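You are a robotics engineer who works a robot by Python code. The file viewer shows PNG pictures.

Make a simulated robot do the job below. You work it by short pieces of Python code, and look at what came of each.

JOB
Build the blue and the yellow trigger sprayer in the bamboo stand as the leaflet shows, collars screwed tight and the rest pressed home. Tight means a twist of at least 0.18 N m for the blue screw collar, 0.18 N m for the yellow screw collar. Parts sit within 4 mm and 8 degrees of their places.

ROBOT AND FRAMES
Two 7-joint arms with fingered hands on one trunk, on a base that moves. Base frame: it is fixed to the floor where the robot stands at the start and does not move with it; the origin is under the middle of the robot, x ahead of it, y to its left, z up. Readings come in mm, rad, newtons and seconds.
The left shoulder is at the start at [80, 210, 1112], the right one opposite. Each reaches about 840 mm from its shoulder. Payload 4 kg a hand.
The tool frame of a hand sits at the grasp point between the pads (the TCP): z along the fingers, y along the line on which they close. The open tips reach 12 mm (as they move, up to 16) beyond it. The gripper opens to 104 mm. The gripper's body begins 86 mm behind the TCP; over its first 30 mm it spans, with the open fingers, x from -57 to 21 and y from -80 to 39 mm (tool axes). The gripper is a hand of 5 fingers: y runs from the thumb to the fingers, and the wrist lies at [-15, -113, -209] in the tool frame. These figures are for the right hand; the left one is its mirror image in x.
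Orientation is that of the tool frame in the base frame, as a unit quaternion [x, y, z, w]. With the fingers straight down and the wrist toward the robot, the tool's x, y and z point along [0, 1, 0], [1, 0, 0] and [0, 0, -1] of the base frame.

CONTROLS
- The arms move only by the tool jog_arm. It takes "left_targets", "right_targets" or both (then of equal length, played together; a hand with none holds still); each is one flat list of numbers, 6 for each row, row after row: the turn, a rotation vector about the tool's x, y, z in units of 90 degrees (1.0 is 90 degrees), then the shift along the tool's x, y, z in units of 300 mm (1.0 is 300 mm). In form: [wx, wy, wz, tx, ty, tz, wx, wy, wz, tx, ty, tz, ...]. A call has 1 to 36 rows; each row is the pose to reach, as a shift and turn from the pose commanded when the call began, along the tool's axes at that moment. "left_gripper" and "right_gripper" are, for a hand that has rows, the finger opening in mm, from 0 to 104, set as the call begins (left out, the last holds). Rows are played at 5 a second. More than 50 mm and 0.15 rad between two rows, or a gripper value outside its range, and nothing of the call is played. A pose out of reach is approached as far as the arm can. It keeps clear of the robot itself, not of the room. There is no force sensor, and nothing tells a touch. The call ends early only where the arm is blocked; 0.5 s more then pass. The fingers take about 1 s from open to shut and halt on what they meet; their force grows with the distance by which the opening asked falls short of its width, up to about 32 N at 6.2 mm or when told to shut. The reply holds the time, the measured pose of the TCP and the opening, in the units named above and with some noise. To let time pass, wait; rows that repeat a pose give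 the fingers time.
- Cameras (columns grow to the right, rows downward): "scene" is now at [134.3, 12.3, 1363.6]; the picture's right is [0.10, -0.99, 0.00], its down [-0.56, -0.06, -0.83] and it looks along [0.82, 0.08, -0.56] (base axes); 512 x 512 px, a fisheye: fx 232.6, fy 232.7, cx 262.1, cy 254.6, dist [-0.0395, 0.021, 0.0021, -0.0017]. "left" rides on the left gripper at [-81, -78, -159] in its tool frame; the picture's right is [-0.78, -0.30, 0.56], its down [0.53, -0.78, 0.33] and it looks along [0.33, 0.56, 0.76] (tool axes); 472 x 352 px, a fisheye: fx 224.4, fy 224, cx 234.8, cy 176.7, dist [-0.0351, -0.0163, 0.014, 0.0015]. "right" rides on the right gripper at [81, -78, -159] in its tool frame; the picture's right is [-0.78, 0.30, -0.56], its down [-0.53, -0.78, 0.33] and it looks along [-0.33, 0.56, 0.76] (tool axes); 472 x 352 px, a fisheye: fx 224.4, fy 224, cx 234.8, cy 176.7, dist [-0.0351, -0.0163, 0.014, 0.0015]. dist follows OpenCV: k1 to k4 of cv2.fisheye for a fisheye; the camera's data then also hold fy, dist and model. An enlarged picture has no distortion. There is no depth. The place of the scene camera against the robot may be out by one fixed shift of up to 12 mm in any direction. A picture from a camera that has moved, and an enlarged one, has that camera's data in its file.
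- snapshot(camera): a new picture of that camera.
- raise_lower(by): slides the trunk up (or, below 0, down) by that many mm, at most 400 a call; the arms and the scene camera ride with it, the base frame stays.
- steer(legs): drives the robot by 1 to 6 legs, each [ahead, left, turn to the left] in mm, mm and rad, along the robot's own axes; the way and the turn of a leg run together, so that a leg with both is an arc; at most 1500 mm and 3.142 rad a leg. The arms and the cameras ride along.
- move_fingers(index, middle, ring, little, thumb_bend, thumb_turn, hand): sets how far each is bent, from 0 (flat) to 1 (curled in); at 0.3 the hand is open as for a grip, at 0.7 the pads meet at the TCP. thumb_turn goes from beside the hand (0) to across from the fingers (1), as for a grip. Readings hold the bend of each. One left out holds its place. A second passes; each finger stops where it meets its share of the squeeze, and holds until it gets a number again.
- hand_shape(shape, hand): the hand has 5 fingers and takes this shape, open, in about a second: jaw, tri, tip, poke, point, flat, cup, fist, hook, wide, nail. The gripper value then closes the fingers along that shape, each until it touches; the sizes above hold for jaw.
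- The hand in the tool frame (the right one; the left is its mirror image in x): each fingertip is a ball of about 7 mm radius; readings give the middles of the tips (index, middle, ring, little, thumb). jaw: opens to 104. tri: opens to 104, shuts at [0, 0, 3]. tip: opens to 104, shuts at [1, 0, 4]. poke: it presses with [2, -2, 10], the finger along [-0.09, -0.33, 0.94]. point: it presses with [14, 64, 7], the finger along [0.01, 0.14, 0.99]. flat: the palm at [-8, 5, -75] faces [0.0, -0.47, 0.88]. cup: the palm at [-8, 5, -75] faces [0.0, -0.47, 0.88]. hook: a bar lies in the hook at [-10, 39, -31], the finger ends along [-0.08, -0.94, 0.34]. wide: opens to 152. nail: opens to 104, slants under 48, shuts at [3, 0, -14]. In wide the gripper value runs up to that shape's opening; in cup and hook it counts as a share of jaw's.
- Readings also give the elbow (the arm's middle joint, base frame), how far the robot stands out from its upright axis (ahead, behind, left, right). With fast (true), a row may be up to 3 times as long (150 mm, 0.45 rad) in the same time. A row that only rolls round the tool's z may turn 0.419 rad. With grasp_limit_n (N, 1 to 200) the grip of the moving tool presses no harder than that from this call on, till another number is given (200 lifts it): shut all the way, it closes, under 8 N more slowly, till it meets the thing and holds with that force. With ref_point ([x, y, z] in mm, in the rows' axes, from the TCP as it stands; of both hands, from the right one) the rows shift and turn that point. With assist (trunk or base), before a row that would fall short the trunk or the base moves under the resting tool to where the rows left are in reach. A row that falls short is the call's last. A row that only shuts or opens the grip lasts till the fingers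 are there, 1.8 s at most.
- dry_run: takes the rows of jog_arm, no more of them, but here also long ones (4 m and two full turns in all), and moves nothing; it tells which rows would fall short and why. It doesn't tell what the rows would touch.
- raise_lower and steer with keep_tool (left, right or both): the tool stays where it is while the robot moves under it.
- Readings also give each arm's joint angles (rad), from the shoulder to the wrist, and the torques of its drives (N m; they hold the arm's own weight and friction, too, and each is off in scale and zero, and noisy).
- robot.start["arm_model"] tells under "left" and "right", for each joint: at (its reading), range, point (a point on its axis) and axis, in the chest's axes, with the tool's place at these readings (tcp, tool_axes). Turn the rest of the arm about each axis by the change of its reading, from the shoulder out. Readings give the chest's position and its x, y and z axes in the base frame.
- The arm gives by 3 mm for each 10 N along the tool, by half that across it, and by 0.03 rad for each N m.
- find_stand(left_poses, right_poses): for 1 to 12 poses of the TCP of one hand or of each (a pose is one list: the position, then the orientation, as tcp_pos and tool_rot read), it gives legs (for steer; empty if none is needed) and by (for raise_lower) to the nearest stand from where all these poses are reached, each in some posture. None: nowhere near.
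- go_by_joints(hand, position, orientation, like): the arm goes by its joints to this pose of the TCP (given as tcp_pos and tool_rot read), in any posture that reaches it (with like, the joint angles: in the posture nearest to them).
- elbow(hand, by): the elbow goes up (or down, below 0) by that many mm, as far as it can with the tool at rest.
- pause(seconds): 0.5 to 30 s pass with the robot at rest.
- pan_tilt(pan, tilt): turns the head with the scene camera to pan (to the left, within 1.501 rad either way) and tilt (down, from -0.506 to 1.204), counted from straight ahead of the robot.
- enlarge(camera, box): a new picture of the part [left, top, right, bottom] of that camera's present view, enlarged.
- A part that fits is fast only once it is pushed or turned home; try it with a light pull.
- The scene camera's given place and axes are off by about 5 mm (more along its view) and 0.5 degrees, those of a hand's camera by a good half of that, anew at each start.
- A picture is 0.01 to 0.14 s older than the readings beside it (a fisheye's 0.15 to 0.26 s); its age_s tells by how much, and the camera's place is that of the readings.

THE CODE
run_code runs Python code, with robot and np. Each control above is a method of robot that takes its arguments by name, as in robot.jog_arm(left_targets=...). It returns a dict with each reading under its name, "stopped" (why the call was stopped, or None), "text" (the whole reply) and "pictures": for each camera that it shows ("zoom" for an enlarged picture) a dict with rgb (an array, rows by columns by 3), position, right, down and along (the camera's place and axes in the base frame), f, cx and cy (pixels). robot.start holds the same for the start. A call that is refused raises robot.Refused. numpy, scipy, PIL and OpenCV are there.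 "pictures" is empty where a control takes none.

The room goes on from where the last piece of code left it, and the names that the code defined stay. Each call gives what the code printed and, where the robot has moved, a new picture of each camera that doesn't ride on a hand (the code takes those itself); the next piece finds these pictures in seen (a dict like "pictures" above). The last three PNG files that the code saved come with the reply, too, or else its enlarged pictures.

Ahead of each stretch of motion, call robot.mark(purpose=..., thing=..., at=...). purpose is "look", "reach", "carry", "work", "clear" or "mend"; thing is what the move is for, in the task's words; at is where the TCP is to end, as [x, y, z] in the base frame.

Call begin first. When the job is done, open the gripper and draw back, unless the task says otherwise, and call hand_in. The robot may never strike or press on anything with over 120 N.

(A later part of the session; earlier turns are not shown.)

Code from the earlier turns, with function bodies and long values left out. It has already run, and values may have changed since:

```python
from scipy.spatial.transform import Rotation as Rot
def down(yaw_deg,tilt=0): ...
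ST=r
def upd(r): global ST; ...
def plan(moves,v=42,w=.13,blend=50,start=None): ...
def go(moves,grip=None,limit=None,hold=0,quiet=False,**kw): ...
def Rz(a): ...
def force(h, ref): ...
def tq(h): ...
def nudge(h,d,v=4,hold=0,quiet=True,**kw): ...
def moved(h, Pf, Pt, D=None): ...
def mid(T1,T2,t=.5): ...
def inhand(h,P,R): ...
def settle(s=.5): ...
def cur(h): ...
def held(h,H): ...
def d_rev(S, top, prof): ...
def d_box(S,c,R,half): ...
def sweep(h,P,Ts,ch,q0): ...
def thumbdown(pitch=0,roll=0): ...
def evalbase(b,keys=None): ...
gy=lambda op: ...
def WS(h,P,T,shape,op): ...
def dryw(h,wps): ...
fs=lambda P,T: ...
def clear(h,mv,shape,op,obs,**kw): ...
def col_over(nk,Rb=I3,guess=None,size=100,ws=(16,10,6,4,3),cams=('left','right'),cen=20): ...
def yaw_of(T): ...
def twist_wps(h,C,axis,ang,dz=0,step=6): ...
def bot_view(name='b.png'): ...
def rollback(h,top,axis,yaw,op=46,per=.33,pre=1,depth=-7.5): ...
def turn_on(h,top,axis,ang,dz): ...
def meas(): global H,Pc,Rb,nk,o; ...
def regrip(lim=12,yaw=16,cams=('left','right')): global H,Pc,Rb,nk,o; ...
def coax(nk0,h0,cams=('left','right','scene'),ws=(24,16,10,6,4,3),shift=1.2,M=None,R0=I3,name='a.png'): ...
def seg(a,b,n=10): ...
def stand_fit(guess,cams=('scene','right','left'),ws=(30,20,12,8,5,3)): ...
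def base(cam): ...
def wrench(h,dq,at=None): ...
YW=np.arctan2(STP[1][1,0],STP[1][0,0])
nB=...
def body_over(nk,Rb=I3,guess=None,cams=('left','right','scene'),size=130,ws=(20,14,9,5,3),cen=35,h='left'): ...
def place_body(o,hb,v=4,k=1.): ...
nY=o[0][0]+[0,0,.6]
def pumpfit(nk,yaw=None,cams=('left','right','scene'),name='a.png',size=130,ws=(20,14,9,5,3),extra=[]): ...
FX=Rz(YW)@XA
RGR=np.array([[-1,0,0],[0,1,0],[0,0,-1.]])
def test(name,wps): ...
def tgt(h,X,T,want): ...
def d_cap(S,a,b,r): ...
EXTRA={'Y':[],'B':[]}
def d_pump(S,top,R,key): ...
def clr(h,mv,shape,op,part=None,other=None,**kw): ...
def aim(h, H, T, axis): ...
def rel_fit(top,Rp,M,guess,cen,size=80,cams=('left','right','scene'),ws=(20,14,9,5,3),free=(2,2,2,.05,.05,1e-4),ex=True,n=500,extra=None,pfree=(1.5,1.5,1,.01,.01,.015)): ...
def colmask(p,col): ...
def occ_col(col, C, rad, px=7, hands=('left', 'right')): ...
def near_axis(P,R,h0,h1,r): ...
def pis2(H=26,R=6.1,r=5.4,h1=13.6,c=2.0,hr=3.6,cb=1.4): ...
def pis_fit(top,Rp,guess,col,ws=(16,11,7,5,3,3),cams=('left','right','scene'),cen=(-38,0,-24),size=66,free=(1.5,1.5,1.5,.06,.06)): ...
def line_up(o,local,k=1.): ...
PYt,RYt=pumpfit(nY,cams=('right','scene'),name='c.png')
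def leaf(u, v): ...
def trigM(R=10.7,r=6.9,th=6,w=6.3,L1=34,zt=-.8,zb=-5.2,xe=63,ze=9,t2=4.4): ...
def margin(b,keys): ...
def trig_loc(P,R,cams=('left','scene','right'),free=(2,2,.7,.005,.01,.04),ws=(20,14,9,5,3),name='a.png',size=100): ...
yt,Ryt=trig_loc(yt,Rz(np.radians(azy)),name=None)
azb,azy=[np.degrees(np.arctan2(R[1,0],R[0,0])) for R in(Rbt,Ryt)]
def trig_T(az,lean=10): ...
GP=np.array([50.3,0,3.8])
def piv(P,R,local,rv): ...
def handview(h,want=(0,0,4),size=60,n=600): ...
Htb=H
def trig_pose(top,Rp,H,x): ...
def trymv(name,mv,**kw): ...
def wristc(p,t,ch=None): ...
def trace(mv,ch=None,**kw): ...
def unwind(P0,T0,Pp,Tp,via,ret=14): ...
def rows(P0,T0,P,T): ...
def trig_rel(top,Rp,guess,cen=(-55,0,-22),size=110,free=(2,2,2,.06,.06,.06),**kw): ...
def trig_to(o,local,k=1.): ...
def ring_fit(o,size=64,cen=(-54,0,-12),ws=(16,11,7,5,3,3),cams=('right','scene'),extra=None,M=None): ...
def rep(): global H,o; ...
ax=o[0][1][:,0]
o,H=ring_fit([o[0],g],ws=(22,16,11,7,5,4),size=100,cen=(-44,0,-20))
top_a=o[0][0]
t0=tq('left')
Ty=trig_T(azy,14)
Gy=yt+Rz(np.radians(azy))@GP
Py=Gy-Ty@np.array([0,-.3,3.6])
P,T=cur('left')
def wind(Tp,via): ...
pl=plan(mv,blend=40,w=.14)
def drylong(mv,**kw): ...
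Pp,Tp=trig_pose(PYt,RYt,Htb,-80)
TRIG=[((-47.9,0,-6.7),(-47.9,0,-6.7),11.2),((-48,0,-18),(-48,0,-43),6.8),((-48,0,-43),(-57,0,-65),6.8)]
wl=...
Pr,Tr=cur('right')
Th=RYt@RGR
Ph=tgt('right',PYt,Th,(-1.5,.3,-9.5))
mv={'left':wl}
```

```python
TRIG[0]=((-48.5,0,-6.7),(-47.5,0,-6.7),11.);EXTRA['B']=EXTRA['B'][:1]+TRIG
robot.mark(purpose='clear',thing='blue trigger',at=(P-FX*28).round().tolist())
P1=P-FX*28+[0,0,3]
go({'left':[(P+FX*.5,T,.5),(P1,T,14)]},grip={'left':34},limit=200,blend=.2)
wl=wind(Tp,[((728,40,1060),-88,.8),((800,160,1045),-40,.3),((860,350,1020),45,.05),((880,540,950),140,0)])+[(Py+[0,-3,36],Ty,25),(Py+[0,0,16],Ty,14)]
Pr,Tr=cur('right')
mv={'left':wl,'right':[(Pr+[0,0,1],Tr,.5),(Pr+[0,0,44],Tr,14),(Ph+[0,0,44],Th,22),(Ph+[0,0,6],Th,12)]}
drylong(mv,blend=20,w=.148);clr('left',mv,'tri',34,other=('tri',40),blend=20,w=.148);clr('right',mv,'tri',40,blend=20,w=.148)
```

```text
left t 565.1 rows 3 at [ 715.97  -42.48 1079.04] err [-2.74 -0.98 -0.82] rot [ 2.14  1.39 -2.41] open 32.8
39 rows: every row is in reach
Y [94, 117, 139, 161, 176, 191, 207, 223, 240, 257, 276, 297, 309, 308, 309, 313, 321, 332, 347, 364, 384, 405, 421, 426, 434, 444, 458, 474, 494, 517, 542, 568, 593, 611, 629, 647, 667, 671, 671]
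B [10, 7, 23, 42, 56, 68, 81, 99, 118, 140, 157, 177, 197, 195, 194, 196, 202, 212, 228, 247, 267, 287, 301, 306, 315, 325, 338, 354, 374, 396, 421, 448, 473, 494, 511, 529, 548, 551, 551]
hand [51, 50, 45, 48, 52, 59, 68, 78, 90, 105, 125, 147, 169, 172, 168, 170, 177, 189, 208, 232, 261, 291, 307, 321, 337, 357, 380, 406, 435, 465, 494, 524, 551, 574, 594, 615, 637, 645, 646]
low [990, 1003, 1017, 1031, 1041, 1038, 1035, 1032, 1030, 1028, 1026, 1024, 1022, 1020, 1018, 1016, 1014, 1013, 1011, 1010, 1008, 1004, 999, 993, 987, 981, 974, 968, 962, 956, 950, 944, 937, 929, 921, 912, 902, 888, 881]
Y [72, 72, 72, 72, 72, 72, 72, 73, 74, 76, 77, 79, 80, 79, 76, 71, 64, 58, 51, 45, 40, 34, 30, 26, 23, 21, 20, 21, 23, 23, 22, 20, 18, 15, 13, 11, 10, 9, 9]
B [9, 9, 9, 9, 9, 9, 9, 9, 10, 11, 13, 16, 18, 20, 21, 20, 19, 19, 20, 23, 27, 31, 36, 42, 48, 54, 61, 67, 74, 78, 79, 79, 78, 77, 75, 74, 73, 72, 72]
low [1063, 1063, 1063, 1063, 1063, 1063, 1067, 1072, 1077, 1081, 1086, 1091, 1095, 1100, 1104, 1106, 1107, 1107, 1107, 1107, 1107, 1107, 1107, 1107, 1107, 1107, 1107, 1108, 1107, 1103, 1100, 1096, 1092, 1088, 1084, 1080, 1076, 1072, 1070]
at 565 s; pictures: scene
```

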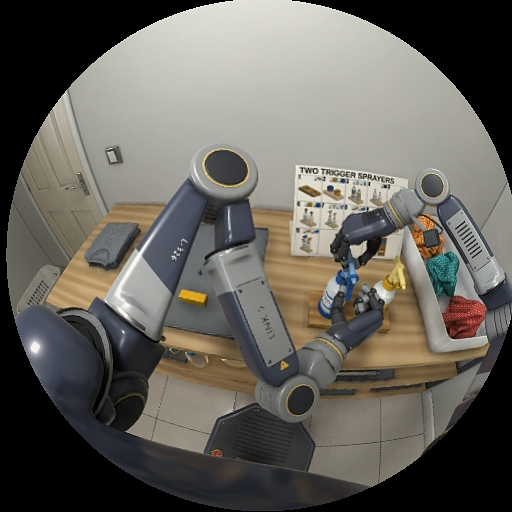

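```python
robot.mark(purpose='reach',thing='yellow trigger',at=Py.round().tolist())
go(mv,grip={'left':27,'right':40},limit=200,blend=20,w=.148);settle()
o=trig_loc(yt,Rz(np.radians(azy)),name='b.png');yt,Ryt=o;H=inhand('left',*o);print('grip point in tool',H[0]+H[1]@GP,ST['left_fingertips'],ST['left_joint angles'])
PYt,RYt=pumpfit(nY,cams=('right','scene'));Hr=inhand('right',PYt,RYt)
```

```text
left t 574.2 rows 39 at [894.02 618.69 892.62] err [ 2.98  0.35 -2.22] rot [-6.98 -0.37 -4.94] open 25.3
right t 574.2 rows 39 at [ 782.88 -173.29 1082.82] err [0.54 0.69 1.54] rot [1.02 1.84 0.27] open 40.8
loc [886.04 568.32 870.95] sd [0.5  0.59 0.47] zaxis [ -0.05  -0.13 100.  ] xaxis [12.2  99.25  0.13] inl [54, 195, 168] sh [ 0.29  0.11 -0.1   0.03  0.29  0.94]
 in hand [54.93  1.88  8.87] z [-23.4   -0.1  -97.22] x [-97.22  -0.2   23.4 ]
grip point in tool [ 5.13  1.78 16.95] [[-7.9, 20.9, 3.8], [9.1, 20.8, 4.3], [25.0, -7.7, -55.3], [35.9, -9.0, -61.6], [0.9, -21.1, 2.9]] [0.876, 1.464, -1.972, 0.435, 1.496, -1.857, 2.882]
neck [ 783.79 -173.82 1026.36] top [ 783.79 -173.71 1085.36] axis [ -0.     0.18 100.  ] yaw err -1.9 inl [356, 378]
 in hand [-1.07 -0.43 -2.26] z [   0.24    0.15 -100.  ] x [-100.     -0.11   -0.25]
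at 575 s; pictures: scene, b.png, a.png
```

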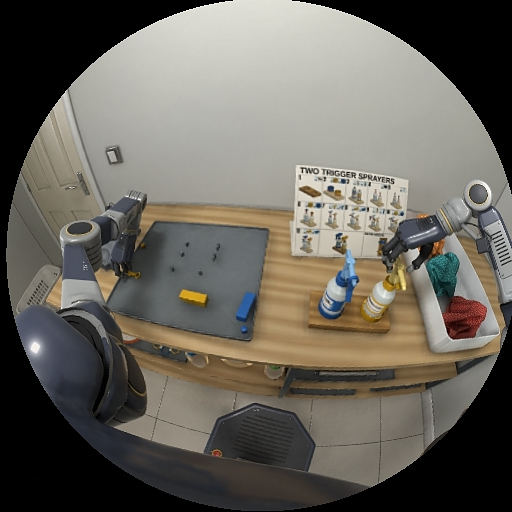

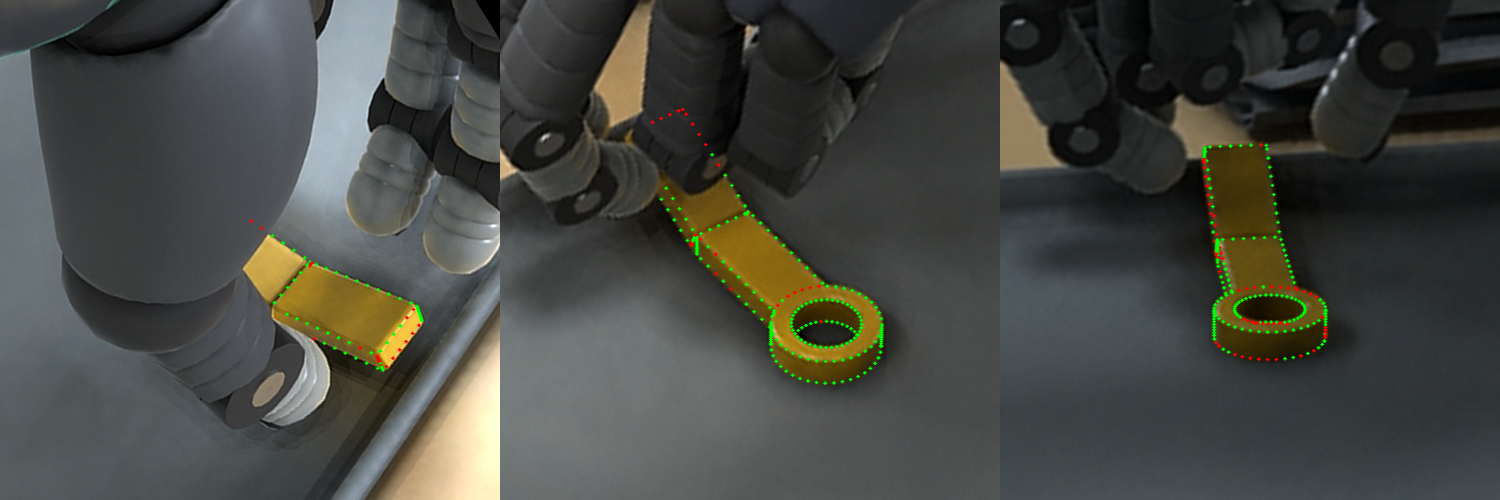

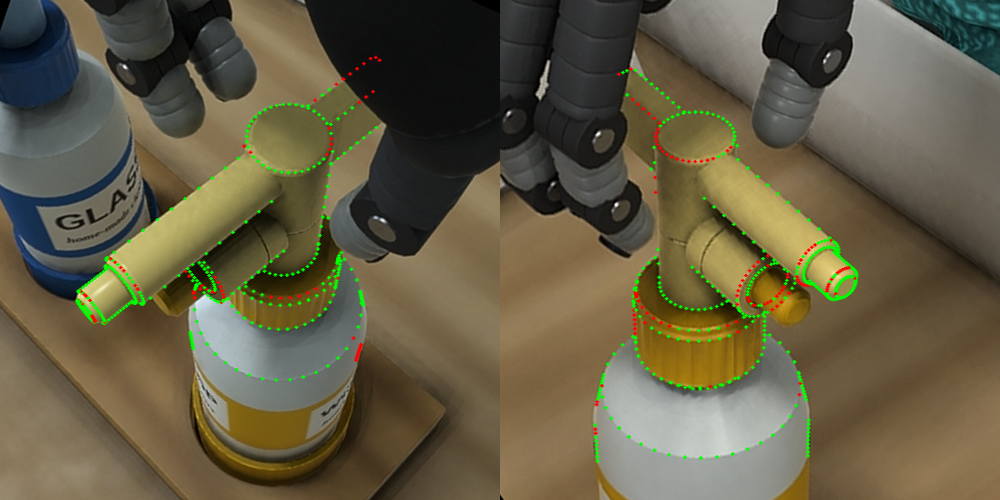

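```python
g=H[0]+H[1]@GP;P,T=cur('left');Pl=P+T@(g-np.array([0,-.5,4.2]))
Pr,Tr=cur('right');Pr2=Pr+Tr@(Hr[0]-np.array([-2.3,.2,-9.5]))
go({'left':[(Pl,T,7)],'right':[(Pr2,Tr,7)]})
r=upd(robot.jog_arm(right_targets=[0]*6*2,right_gripper=0.,grasp_limit_n=18));print(ST['right_opening'])
o=trig_loc(yt,Ryt);H=inhand('left',*o);print('grip point in tool',H[0]+H[1]@GP)
```

```text
left t 576.1 rows 2 at [890.93 614.33 880.46] err [-0.63 -2.99  1.56] rot [-2.06 -2.48  1.69] open 25.3
right t 576.1 rows 2 at [ 782.24 -173.01 1075.71] err [ 0.78  0.55 -0.16] rot [ 1.76 -0.98  1.47] open 40.8
12.0
loc [885.96 567.33 871.59] sd [0.5  0.59 0.46] zaxis [ -0.12  -0.55 100.  ] xaxis [11.53 99.33  0.56] inl [82, 172, 151] sh [-0.71 -0.13 -0.64 -0.05  0.14 -0.58]
 in hand [47.82 -0.45 -2.31] z [-22.78  -0.33 -97.37] x [-97.37   0.33  22.78]
grip point in tool [-2.03 -0.3   5.44]
at 578 s; pictures: scene, a.png
```

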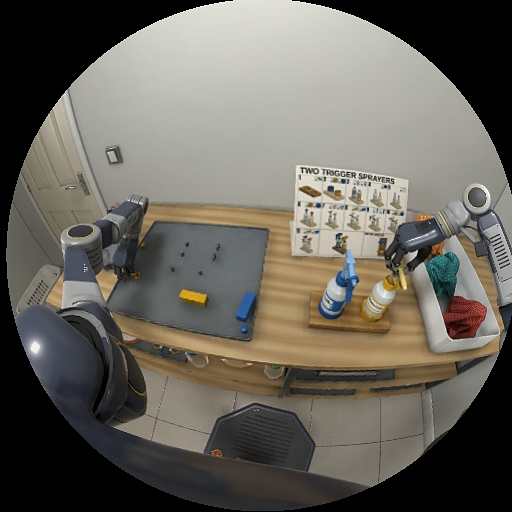

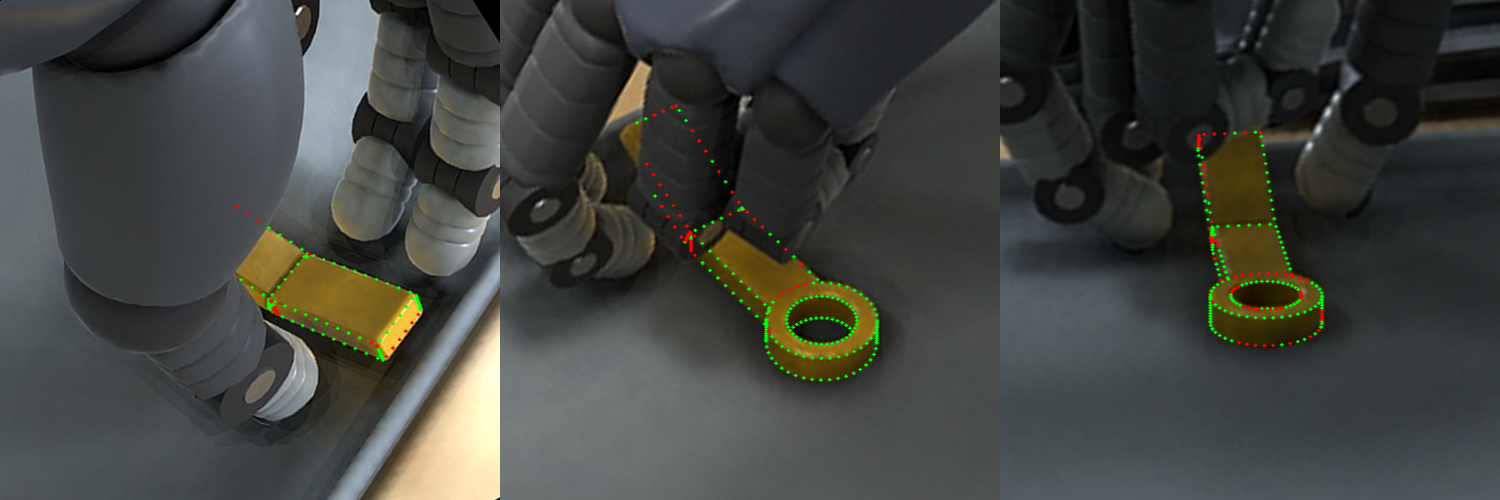

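```python
r=upd(robot.jog_arm(left_targets=[0,0,0,-1.4/300,0,1.2/300]*2,left_gripper=0.,grasp_limit_n=8));print(ST['left_opening'],ST['left_fingertips'],ST['t'])
robot.mark(purpose='carry',thing='yellow trigger',at=[725,-165,1029])
P,T=cur('left');go({'left':[(P+[0,0,8],T,7),(P+[-2,-8,40],T,16)]},blend=4);settle()
print(ST['left_opening'],ST['left_fingertips'])
o=trig_loc(*held('left',Htb),free=(2,2,2,.06,.06,.08),ws=(28,20,14,9,5,3));o=trig_loc(*o,free=(2,2,2,.06,.06,.06));H=inhand('left',*o)
tp=np.array(ST['left_fingertips'])[[0,1,4]];print('tips in trigger frame',(tp-H[0])@H[1])
```

```text
6.7 [[-9.0, 8.7, 4.4], [8.9, 10.0, 3.5], [25.0, -7.7, -55.3], [35.9, -9.0, -61.6], [-0.4, -16.2, 4.1]] 578.9
left t 580.4 rows 5 at [888.31 608.87 919.48] err [-3.43 -0.18 -0.71] rot [-0.97  1.94  0.18] open 6.2
6.2 [[-9.0, 8.7, 4.4], [8.9, 10.0, 3.5], [24.7, -4.6, -66.6], [37.3, -6.0, -70.7], [-0.3, -14.5, 2.7]]
loc [881.52 560.3  911.23] sd [0.51 0.61 0.64] zaxis [-1.26  0.77 99.99] xaxis [16.73 98.59 -0.55] inl [25, 150, 130] sh [ 0.43  0.36  0.23  0.26  0.41 -0.06]
loc [881.7  560.28 911.15] sd [0.51 0.61 0.63] zaxis [-1.85  1.06 99.98] xaxis [16.45 98.63 -0.74] inl [25, 151, 120] sh [ 0.38  0.21  0.06  0.39  0.28 -0.18]
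 in hand [49.71  0.71 -3.45] z [-24.37   1.74 -96.97] x [-96.9   -4.59  24.27]
tips in trigger frame [[ 58.43  10.57   6.84]
 [ 40.81  11.12   3.37]
 [ 50.65 -13.     5.96]]
at 581 s; pictures: scene, a.png
```

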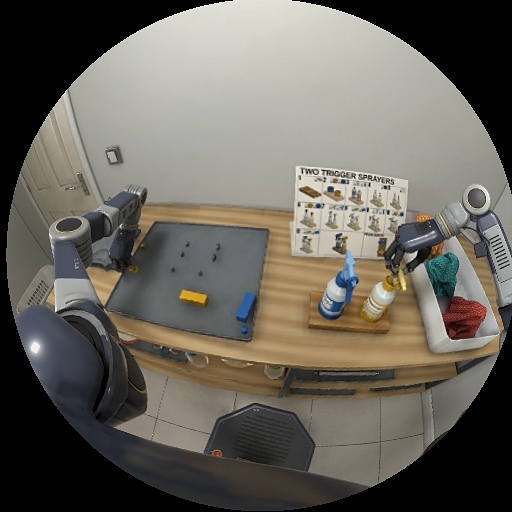

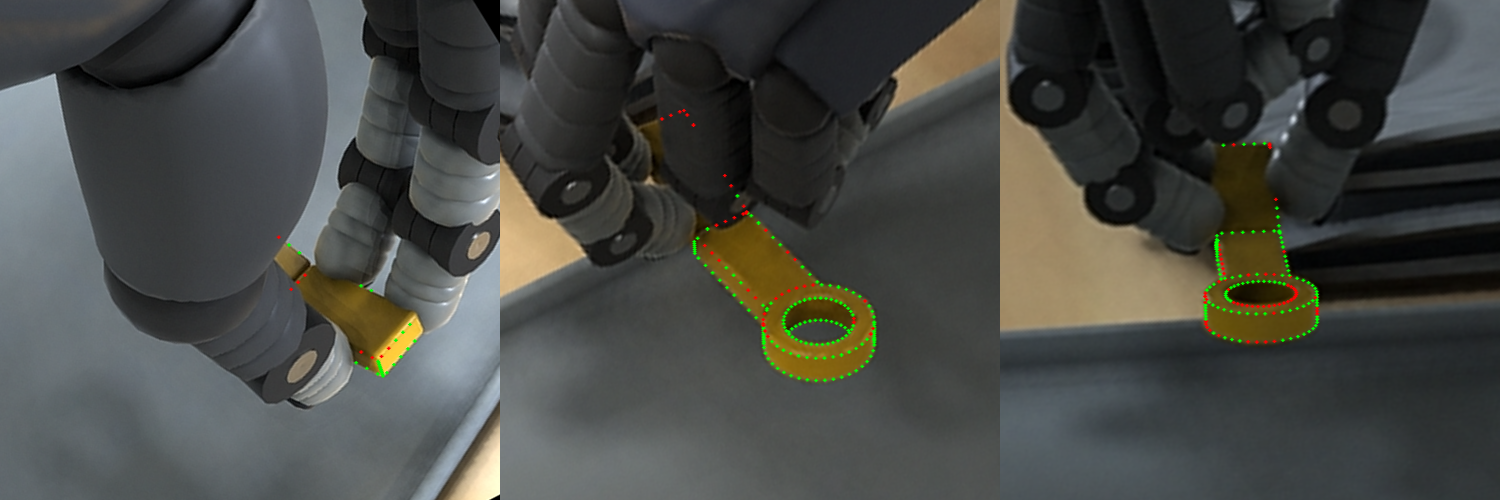

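```python
Hty=H
PBt,RBt=pumpfit(nB,cams=('right','scene'),name=None)
PYt,RYt=pumpfit(nY,cams=('right','scene'),name='a.png');print(ST['right_fingertips'])
Pp,Tp=trig_pose(PYt,RYt,Hty,-76);P0,T0=cur('left')
part=np.array([np.r_[Hty[0]+Hty[1]@np.array(q[:3],float),q[3]] for q in [(0,0,-3,11),(18,0,-3,7),(30,0,-3,7),(42,0,0,7),(55,0,5,7)]])
for tail in ([((800,160,1045),-40,.3),((715,30,1035),-85,.78),((686,-50,1030),-97,1.)],[((800,160,1045),-40,.3),((715,35,1035),-85,.78),((692,-50,1030),-97,.98)],[((800,170,1080),-40,.3),((725,20,1130),-85,.6),((690,-100,1090),-97,.9)]):
    mv={'left':wind(Tp,[(P0+[-8,-60,50],145,0),((860,350,1020),45,.05)]+tail)+[(Pp-FX*12,Tp,30),(Pp,Tp,12)]}
    drylong(mv,blend=50,w=.148);clr('left',mv,'tri',8,part=part,other=('tri',20),blend=50,w=.148)
```

```text
neck [ 796.29  -49.5  1026.21] top [ 796.22  -49.41 1085.21] axis [ -0.12   0.15 100.  ] yaw err 4.6 inl [431, 373]
neck [ 784.47 -173.14 1026.41] top [ 785.2  -172.59 1085.4 ] axis [ 1.25  0.93 99.99] yaw err 0.6 inl [321, 348]
[[9.1, 8.1, 4.2], [-8.8, 14.4, 2.1], [-25.4, -3.3, -65.0], [-37.7, -5.0, -71.2], [0.3, -14.6, 1.4]]
40 rows: every row is in reach
Y [656, 641, 626, 607, 583, 557, 531, 506, 485, 466, 450, 438, 429, 422, 410, 388, 368, 350, 336, 323, 314, 309, 307, 307, 303, 281, 260, 240, 221, 203, 187, 171, 151, 127, 97, 70, 43, 19, 6, 0]
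B [538, 523, 506, 485, 461, 435, 409, 385, 364, 347, 332, 320, 312, 305, 290, 270, 250, 234, 218, 206, 198, 195, 195, 198, 183, 163, 143, 119, 98, 83, 72, 59, 43, 24, 21, 39, 60, 83, 95, 93]
hand [624, 605, 586, 563, 537, 509, 482, 457, 435, 415, 398, 385, 375, 367, 360, 337, 316, 298, 284, 275, 270, 269, 272, 276, 272, 249, 228, 209, 195, 184, 174, 161, 145, 124, 98, 80, 64, 58, 52, 46]
low [905, 922, 937, 948, 957, 963, 967, 971, 975, 980, 984, 988, 992, 996, 1000, 1004, 1007, 1010, 1013, 1016, 1018, 1021, 1023, 1025, 1027, 1028, 1028, 1027, 1026, 1024, 1023, 1020, 1001, 982, 967, 963, 964, 964, 964, 964]
40 rows: every row is in reach
Y [656, 641, 626, 607, 584, 557, 531, 507, 485, 466, 450, 438, 429, 422, 410, 388, 368, 351, 336, 323, 314, 309, 307, 307, 304, 282, 261, 242, 223, 206, 191, 175, 154, 126, 95, 69, 41, 18, 6, 0]
B [538, 523, 506, 485, 461, 435, 409, 385, 364, 347, 332, 320, 312, 305, 290, 270, 251, 234, 218, 206, 198, 195, 195, 198, 184, 164, 144, 121, 101, 86, 75, 63, 45, 21, 16, 35, 59, 82, 95, 93]
hand [624, 605, 586, 563, 537, 509, 482, 457, 435, 415, 398, 385, 375, 367, 360, 337, 316, 298, 284, 275, 270, 269, 272, 276, 273, 250, 229, 211, 197, 187, 178, 165, 148, 122, 94, 76, 62, 56, 52, 46]
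low [905, 922, 937, 948, 957, 963, 967, 971, 975, 980, 984, 988, 992, 996, 1000, 1004, 1007, 1010, 1013, 1015, 1018, 1021, 1023, 1025, 1027, 1028, 1028, 1027, 1026, 1024, 1023, 1020, 1003, 984, 971, 967, 966, 964, 964, 964]
40 rows: every row is in reach
Y [656, 642, 627, 609, 586, 560, 534, 510, 488, 469, 453, 441, 431, 424, 417, 396, 377, 360, 347, 335, 327, 322, 320, 321, 324, 310, 290, 267, 242, 218, 196, 172, 141, 106, 74, 46, 31, 17, 6, 0]
B [538, 523, 507, 487, 464, 438, 412, 388, 368, 350, 335, 323, 314, 307, 297, 277, 259, 244, 231, 219, 212, 209, 210, 214, 211, 191, 169, 147, 122, 99, 79, 60, 40, 28, 32, 52, 72, 89, 95, 93]
hand [624, 605, 587, 565, 539, 513, 486, 461, 439, 419, 402, 388, 377, 369, 363, 345, 325, 307, 292, 282, 277, 276, 278, 282, 287, 269, 246, 221, 197, 177, 159, 138, 115, 89, 65, 55, 54, 55, 52, 46]
low [905, 921, 936, 948, 956, 962, 967, 971, 975, 979, 983, 987, 991, 995, 1000, 1004, 1009, 1015, 1021, 1027, 1033, 1039, 1044, 1050, 1056, 1062, 1069, 1077, 1085, 1094, 1102, 1107, 1106, 1095, 1069, 1036, 1009, 981, 964, 964]
at 581 s; pictures: scene, a.png
```

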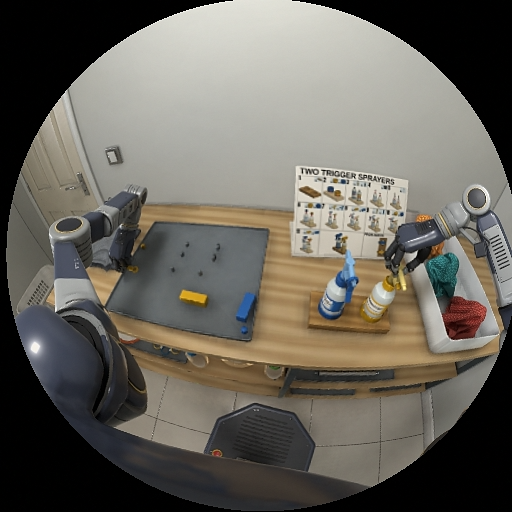

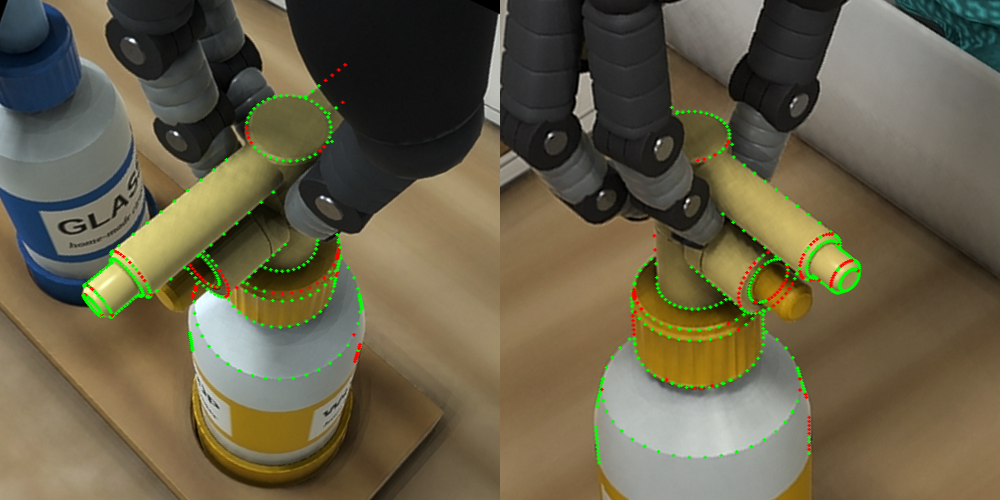

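```python
tail=[((800,160,1045),-40,.3),((715,30,1035),-85,.78),((686,-50,1030),-97,1.)]
mv={'left':wind(Tp,[(P0+[-8,-60,50],145,0),((860,350,1020),45,.05)]+tail)+[(Pp-FX*12,Tp,30),(Pp,Tp,12)]}
go(mv,blend=50,w=.148);settle();print(ST['left_joint angles'],ST['left_elbow'])
o,H=trig_rel(PYt,RYt,held('left',Hty),ws=(28,20,14,9,5,3))
o,H=ring_fit(o,ws=(30,22,16,11,7,5,4),size=84,cen=(-60,0,-14))
```

```text
left t 590.5 rows 40 at [ 703.28 -164.86 1026.73] err [ 3.17  0.38 -3.91] rot [ 4.52 -4.35  2.39] open 5.0
[-0.394, 1.6, -2.04, 1.751, 0.106, -1.525, 0.663] [730.5, 142.8, 1223.1]
0 [ 786.09 -174.25 1086.07] z [ 1.66 -0.23 99.99] x [ 99.35 -11.28  -1.68] rel [0. 0. 0.] sd [0.45 0.41 0.29]
1 [ 712.89 -164.99 1076.06] z [-99.75   6.94   1.63] x [ -1.63   0.1  -99.99] rel [-73.2    9.26 -10.  ] sd [0.44 0.42 0.29]
inl [82, 366, 484] sh [-0.56  0.82  0.46  0.68 -0.41  0.3 ]
in pump frame [-73.59   0.94 -11.24] z [-99.9   -4.36  -0.04] x [   0.05   -0.13 -100.  ]
 in hand [50.11  1.59 -2.81] z [-23.65   5.65 -97.  ] x [-97.1   -5.12  23.37]
pump yaw err 0.4
0 [ 785.93 -174.84 1086.74] z [ 1.82 -0.53 99.98] x [ 99.33 -11.38  -1.87] rel [0. 0. 0.] sd [0.5  0.46 0.34]
1 [ 712.45 -165.46 1076.83] z [-99.72   7.42   1.16] x [ -1.16   0.08 -99.99] rel [-73.47   9.39  -9.91] sd [0.5  0.47 0.34]
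inl [265, 349] sh [ 0.41  0.55 -0.79  0.98]
0 [ 785.81 -174.96 1087.05] z [ 1.81 -0.6  99.98] x [ 99.33 -11.45  -1.87] rel [0. 0. 0.] sd [0.51 0.47 0.33]
1 [ 712.29 -165.44 1077.24] z [-99.7    7.64   0.95] x [ -0.98  -0.3  -99.99] rel [-73.52   9.52  -9.81] sd [0.5  0.48 0.34]
inl [282, 343] sh [ 0.46  0.59 -0.93  1.21]
in pump frame [-73.93   1.   -11.2 ] z [-99.92  -3.83  -0.9 ] x [  0.93  -0.79 -99.99]
 in hand [51.08  2.18 -3.63] z [-24.28   4.92 -96.88] x [-96.95  -4.81  24.05]
at 591 s; pictures: scene, a.png
```

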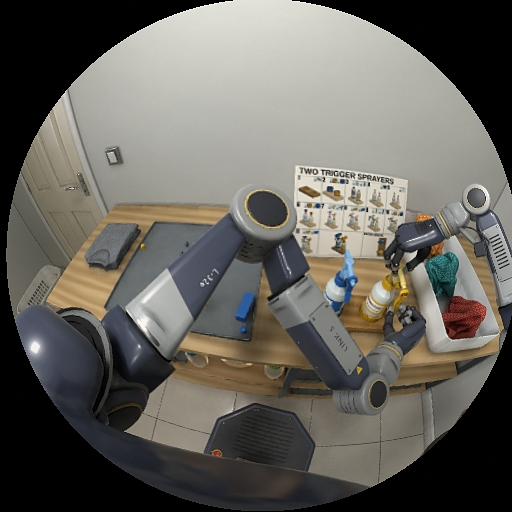

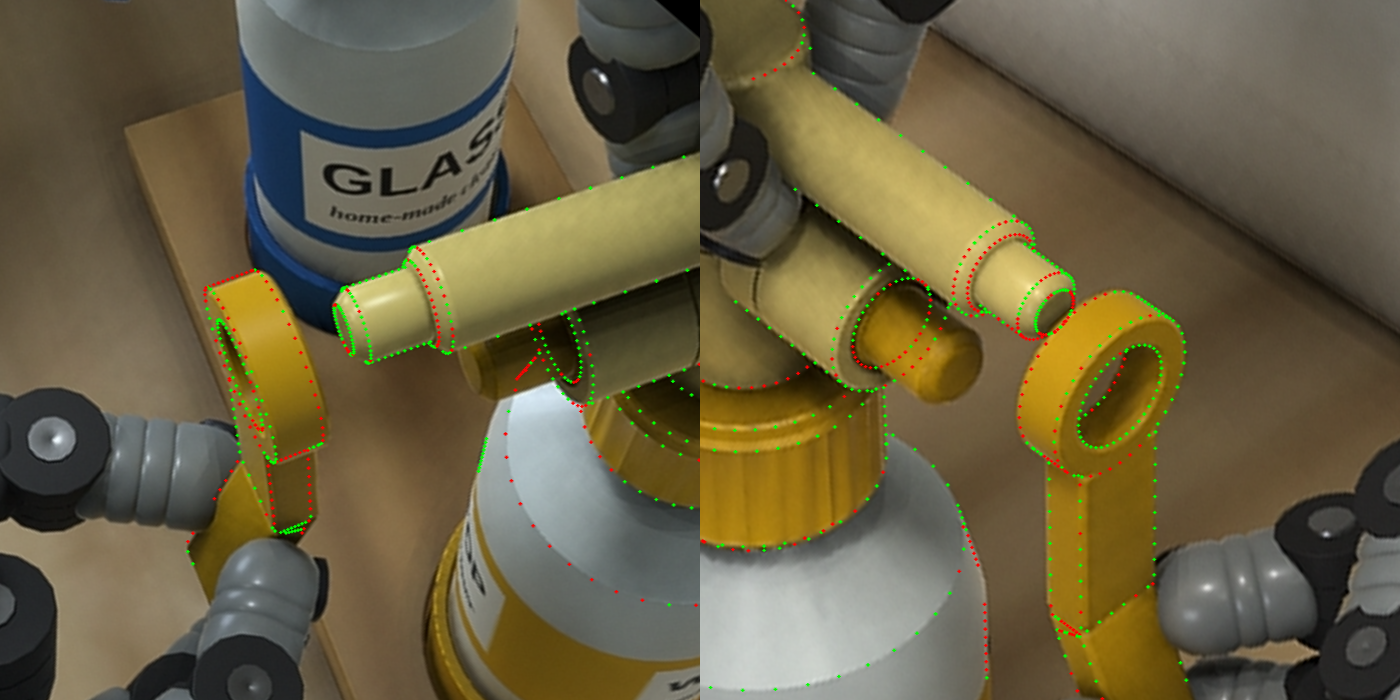

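```python
P1,T1=trig_to(o,(-71,0,-6.9),k=.7);P2,T2=trig_to(o,(-61,0,-6.9),k=.7)
go({'left':[(P1,T1,3),(P2,T2,3.5)]},blend=1.5);settle()
o,H=ring_fit([o[0],held('left',H)],ws=(30,22,16,11,7,5,4),size=70)
```

```text
left t 592.4 rows 6 at [ 716.11 -167.74 1032.52] err [ 0.52 -1.06  1.58] rot [-3.77  4.64  0.91] open 7.4
0 [ 785.32 -174.74 1088.13] z [ 3.4  -1.2  99.93] x [ 99.34 -10.91  -3.52] rel [0. 0. 0.] sd [0.51 0.5  0.37]
1 [ 725.78 -169.58 1082.06] z [-99.72   6.73   3.38] x [ -3.08   4.56 -99.85] rel [-59.54   5.16  -6.08] sd [0.5  0.5  0.36]
inl [179, 242] sh [ 0.61  0.65 -0.91  0.81]
0 [ 785.03 -174.07 1089.41] z [ 4.49 -1.37 99.89] x [99.43 -9.59 -4.6 ] rel [0. 0. 0.] sd [0.51 0.5  0.36]
1 [ 725.65 -169.77 1082.36] z [-99.71   6.84   3.37] x [ -3.05   4.71 -99.84] rel [-59.38   4.3   -7.05] sd [0.5  0.5  0.36]
inl [184, 236] sh [ 0.65  0.62 -1.14  1.03]
in pump frame [-59.13  -1.51  -9.77] z [-99.95  -2.77  -1.2 ] x [  1.11   3.47 -99.93]
 in hand [51.75  3.85 -3.35] z [-23.07   8.29 -96.95] x [-97.01  -9.64  22.26]
at 593 s; pictures: scene, a.png
```

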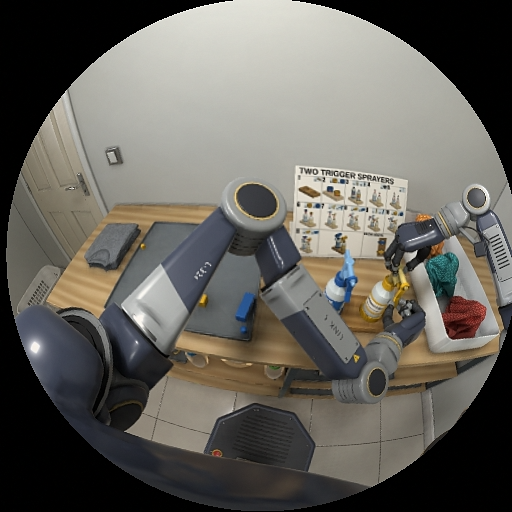

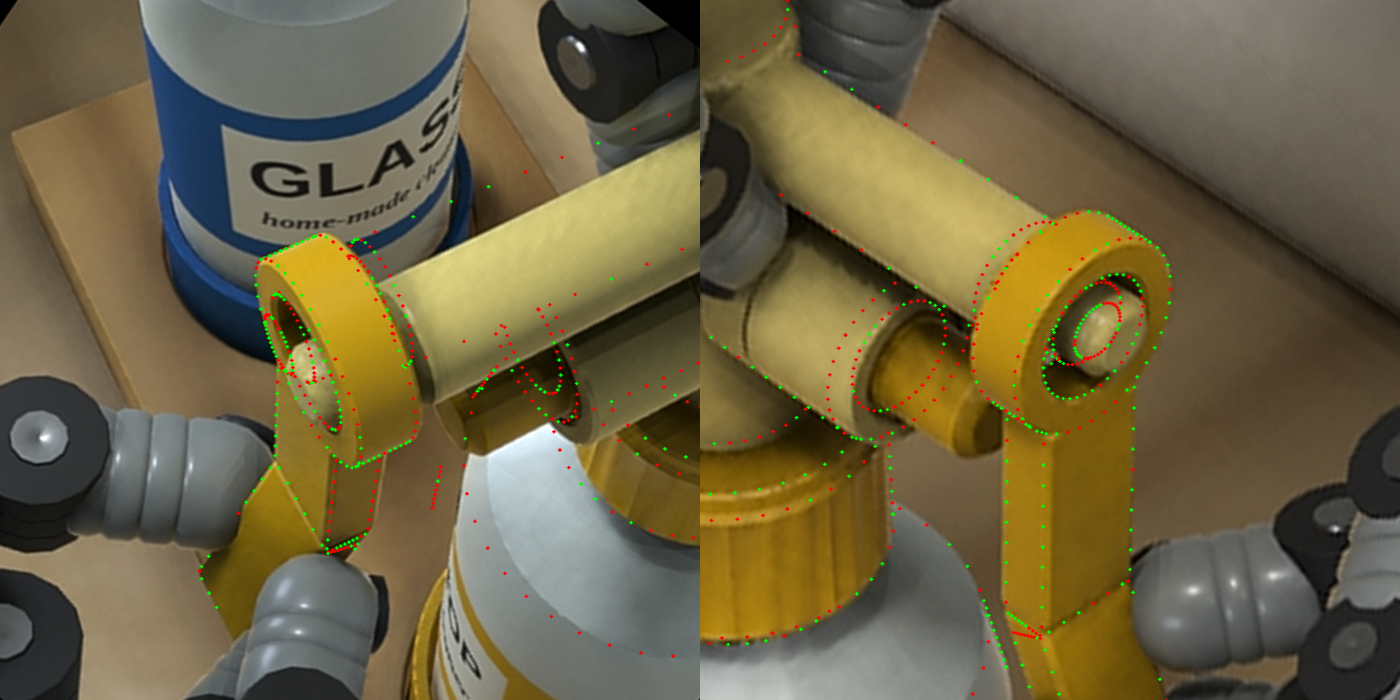

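```python
PYt,RYt=pumpfit(nY+[1,-2,0],yaw=YW+.02,cams=('right','scene'),name=None,ws=(28,20,14,9,5,3))
o,H=ring_fit([(PYt,RYt),o[1]],ws=(22,16,11,7,5,4),size=70);print(ST['right_tcp_pos'],ST['right_fingertips'],ST['chest position'])
```

```text
neck [ 784.66 -174.99 1026.48] top [ 785.6  -175.03 1085.47] axis [ 1.6  -0.07 99.99] yaw err 4.2 inl [305, 309]
0 [ 785.17 -174.84 1087.06] z [ 1.69  0.01 99.99] x [99.88 -4.55 -1.68] rel [0. 0. 0.] sd [0.5  0.47 0.33]
1 [ 725.89 -169.8  1082.35] z [-99.65   7.35   3.98] x [ -3.59   5.28 -99.8 ] rel [-59.28   5.03  -4.71] sd [0.49 0.48 0.32]
inl [253, 278] sh [ 0.69  0.55 -1.13  1.11]
0 [ 785.13 -174.91 1087.49] z [ 1.69  0.04 99.99] x [99.88 -4.52 -1.68] rel [0. 0. 0.] sd [0.5  0.47 0.32]
1 [ 725.76 -169.96 1082.8 ] z [-99.75   6.05   3.53] x [ -3.23   5.04 -99.82] rel [-59.38   4.95  -4.69] sd [0.49 0.48 0.32]
inl [257, 274] sh [ 0.62  0.7  -1.23  1.44]
in pump frame [-59.45   2.27  -5.69] z [-99.97   1.53   1.85] x [ -1.77   5.   -99.86]
 in hand [52.2   4.04 -3.33] z [-22.94   9.09 -96.91] x [-97.03  -9.93  22.04]
[782.1, -173.1, 1075.8] [[8.5, 7.2, 3.7], [-7.4, 14.3, 2.6], [-25.4, -3.3, -65.0], [-37.7, -5.0, -71.2], [-1.5, -14.8, 3.0]] [352.6, 122.5, 1205.6]
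at 593 s; pictures: a.png
```

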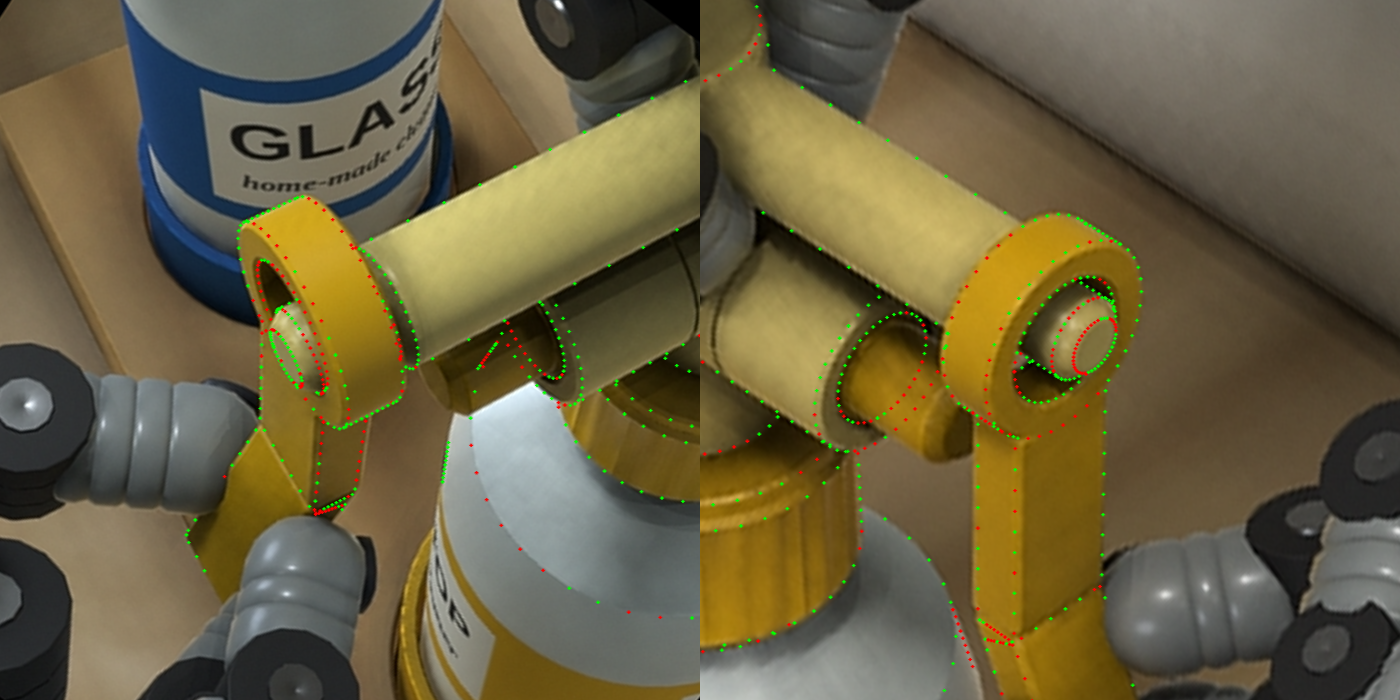

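```python
top,Rp=o[0];Dz=Rz(np.radians(-3.8));Pr,Tr=moved('right',top,top,Dz);P,T=cur('left')
go({'right':[(Pr,Tr)],'left':[(P+[0,0,-1.],T)]},w=.03);settle()
o,H=ring_fit([(top,Dz@Rp),(o[1][0]+[0,1.,-1],o[1][1])],ws=(36,28,22,16,11,7,5,4),size=76)
```

```text
right t 594.6 rows 3 at [ 781.77 -173.51 1075.02] err [ 0.23  1.55 -0.92] rot [-6.28  2.62 -1.92] open 10.8
left t 594.6 rows 3 at [ 715.82 -166.44 1030.62] err [0.11 0.75 0.23] rot [ 1.46  1.36 -2.42] open 7.5
0 [ 784.47 -173.59 1086.82] z [  0.61   0.28 100.  ] x [ 99.05 -13.72  -0.57] rel [0. 0. 0.] sd [0.49 0.48 0.32]
1 [ 725.66 -167.06 1080.72] z [-99.81   5.78   2.09] x [ -2.14  -0.88 -99.97] rel [-58.81   6.53  -6.1 ] sd [0.49 0.48 0.32]
inl [280, 301] sh [ 0.67  0.49 -0.97  1.8 ]
0 [ 784.32 -173.29 1086.66] z [  0.55   0.23 100.  ] x [ 99.03 -13.87  -0.51] rel [0. 0. 0.] sd [0.49 0.48 0.32]
1 [ 725.52 -166.68 1080.56] z [-99.81   5.72   2.07] x [ -2.12  -0.89 -99.97] rel [-58.79   6.61  -6.11] sd [0.49 0.48 0.32]
inl [285, 289] sh [ 1.    0.59 -0.81  1.43]
in pump frame [-59.11  -1.59  -6.42] z [-99.65  -8.18   1.53] x [ -1.46  -0.87 -99.99]
 in hand [50.69  1.35 -3.87] z [-24.52   9.57 -96.47] x [-96.93  -4.13  24.22]
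at 595 s; pictures: scene, a.png
```

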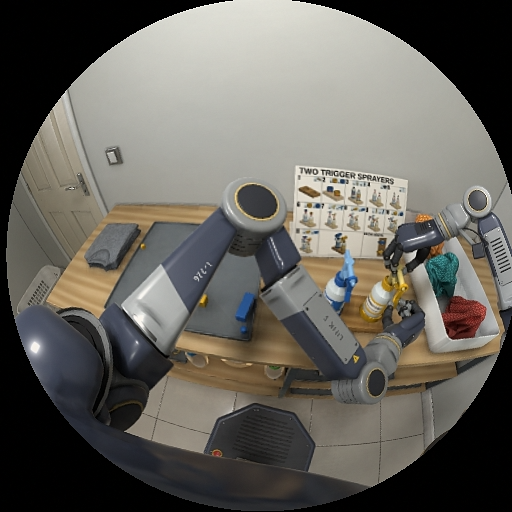

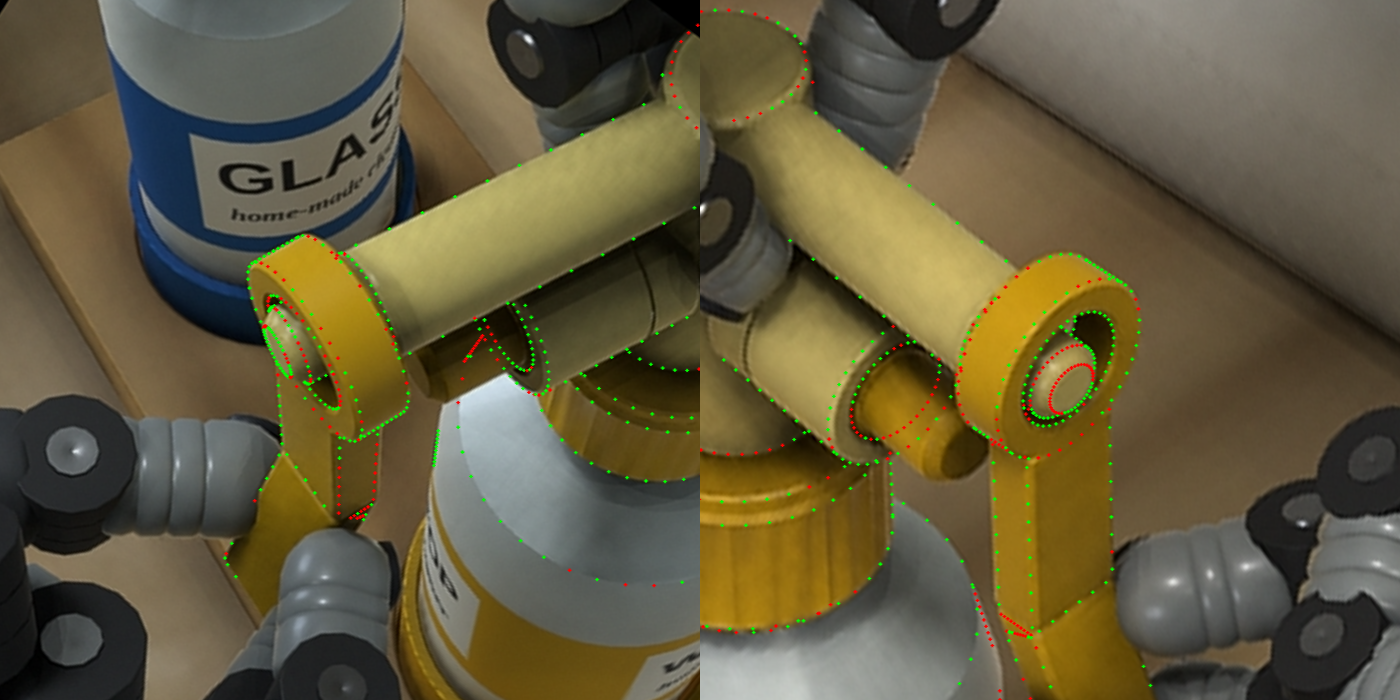

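```python
P,T=trig_to(o,(-59.3,-.1,-6.7),k=.85);go({'left':[(P,T,2)]},w=.04);settle()
o,H=ring_fit([o[0],held('left',H)],ws=(30,22,16,11,7,5,4),size=76)
```

```text
left t 596.0 rows 2 at [ 717.   -164.78 1031.08] err [ 0.34 -0.62  0.88] rot [ 5.68 -4.88  2.87] open 5.5
0 [ 783.83 -173.4  1086.88] z [  0.56  -0.05 100.  ] x [ 98.33 -18.17  -0.56] rel [0. 0. 0.] sd [0.5  0.48 0.32]
1 [ 725.73 -165.42 1080.68] z [-98.49  17.3   -0.25] x [   0.16   -0.5  -100.  ] rel [-58.1    7.98  -6.2 ] sd [0.49 0.49 0.32]
inl [289, 300] sh [ 1.07  0.55 -0.76  1.49]
0 [ 783.71 -173.43 1086.98] z [  0.5   -0.26 100.  ] x [ 98.28 -18.44  -0.54] rel [0. 0. 0.] sd [0.49 0.48 0.32]
1 [ 725.65 -165.32 1080.77] z [-98.46  17.5   -0.26] x [   0.18   -0.5  -100.  ] rel [-58.06   8.11  -6.21] sd [0.49 0.48 0.32]
inl [289, 297] sh [ 1.21  0.6  -0.76  1.46]
in pump frame [-58.52  -2.75  -6.53] z [-99.99  -0.96  -0.8 ] x [  0.81  -0.62 -99.99]
 in hand [50.33  0.41 -3.9 ] z [-24.99   4.35 -96.73] x [-96.8   -3.49  24.85]
at 596 s; pictures: scene, a.png
```

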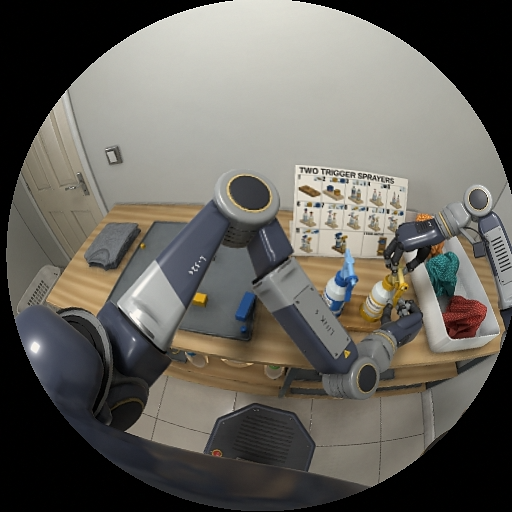

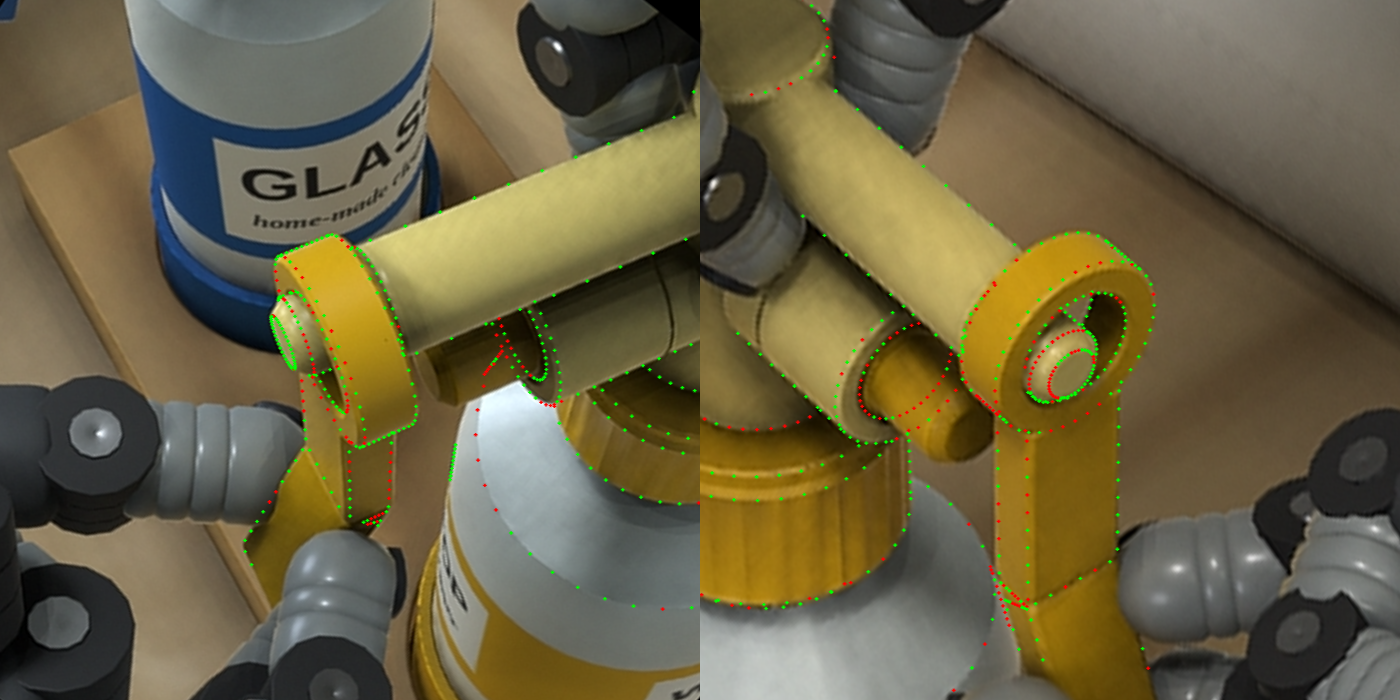

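```python
print(yaw_of(cur('right')[1]) if False else cur('right')[1][:2,1],ST['right_fingertips'])
P,T=trig_to(o,(-59.,0.,-6.7),k=0);go({'left':[(P,T,2)]},w=.04);settle()
o,H=ring_fit([o[0],held('left',H)],ws=(30,22,16,11,7,5,4),size=76);print(ST['right_fingertips'])
```

```text
[0.22 0.98] [[8.9, 7.9, 3.7], [-7.9, 12.5, 3.4], [-25.4, -3.3, -65.0], [-37.7, -5.0, -71.2], [0.1, -15.1, 2.7]]
left t 597.1 rows 2 at [ 717.01 -161.86 1029.33] err [ 0.05  0.31 -1.55] rot [ 0.41  0.46 -1.17] open 5.5
0 [ 783.58 -173.26 1086.83] z [  0.46  -0.3  100.  ] x [ 98.21 -18.85  -0.51] rel [0. 0. 0.] sd [0.5  0.49 0.34]
1 [ 726.29 -163.23 1080.14] z [-98.44  17.58   0.66] x [  -0.59    0.43 -100.  ] rel [-57.29  10.03  -6.68] sd [0.5  0.49 0.33]
inl [269, 287] sh [ 1.32  0.64 -0.66  1.32]
0 [ 783.61 -173.31 1086.83] z [  0.46  -0.32 100.  ] x [ 98.2  -18.88  -0.51] rel [0. 0. 0.] sd [0.5  0.49 0.34]
1 [ 726.31 -163.27 1080.16] z [-98.43  17.65   0.65] x [  -0.57    0.45 -100.  ] rel [-57.3   10.04  -6.67] sd [0.5  0.49 0.33]
inl [268, 289] sh [ 1.27  0.62 -0.67  1.36]
in pump frame [-58.13  -0.97  -6.97] z [-99.99  -1.24   0.14] x [  -0.14    0.11 -100.  ]
 in hand [51.49  1.22 -3.57] z [-24.14   4.31 -96.95] x [-96.99  -4.22  23.97]
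[[8.9, 7.9, 3.7], [-7.9, 12.5, 3.4], [-25.4, -3.3, -65.0], [-37.7, -5.0, -71.2], [0.1, -15.1, 2.7]]
at 598 s; pictures: scene, a.png
```

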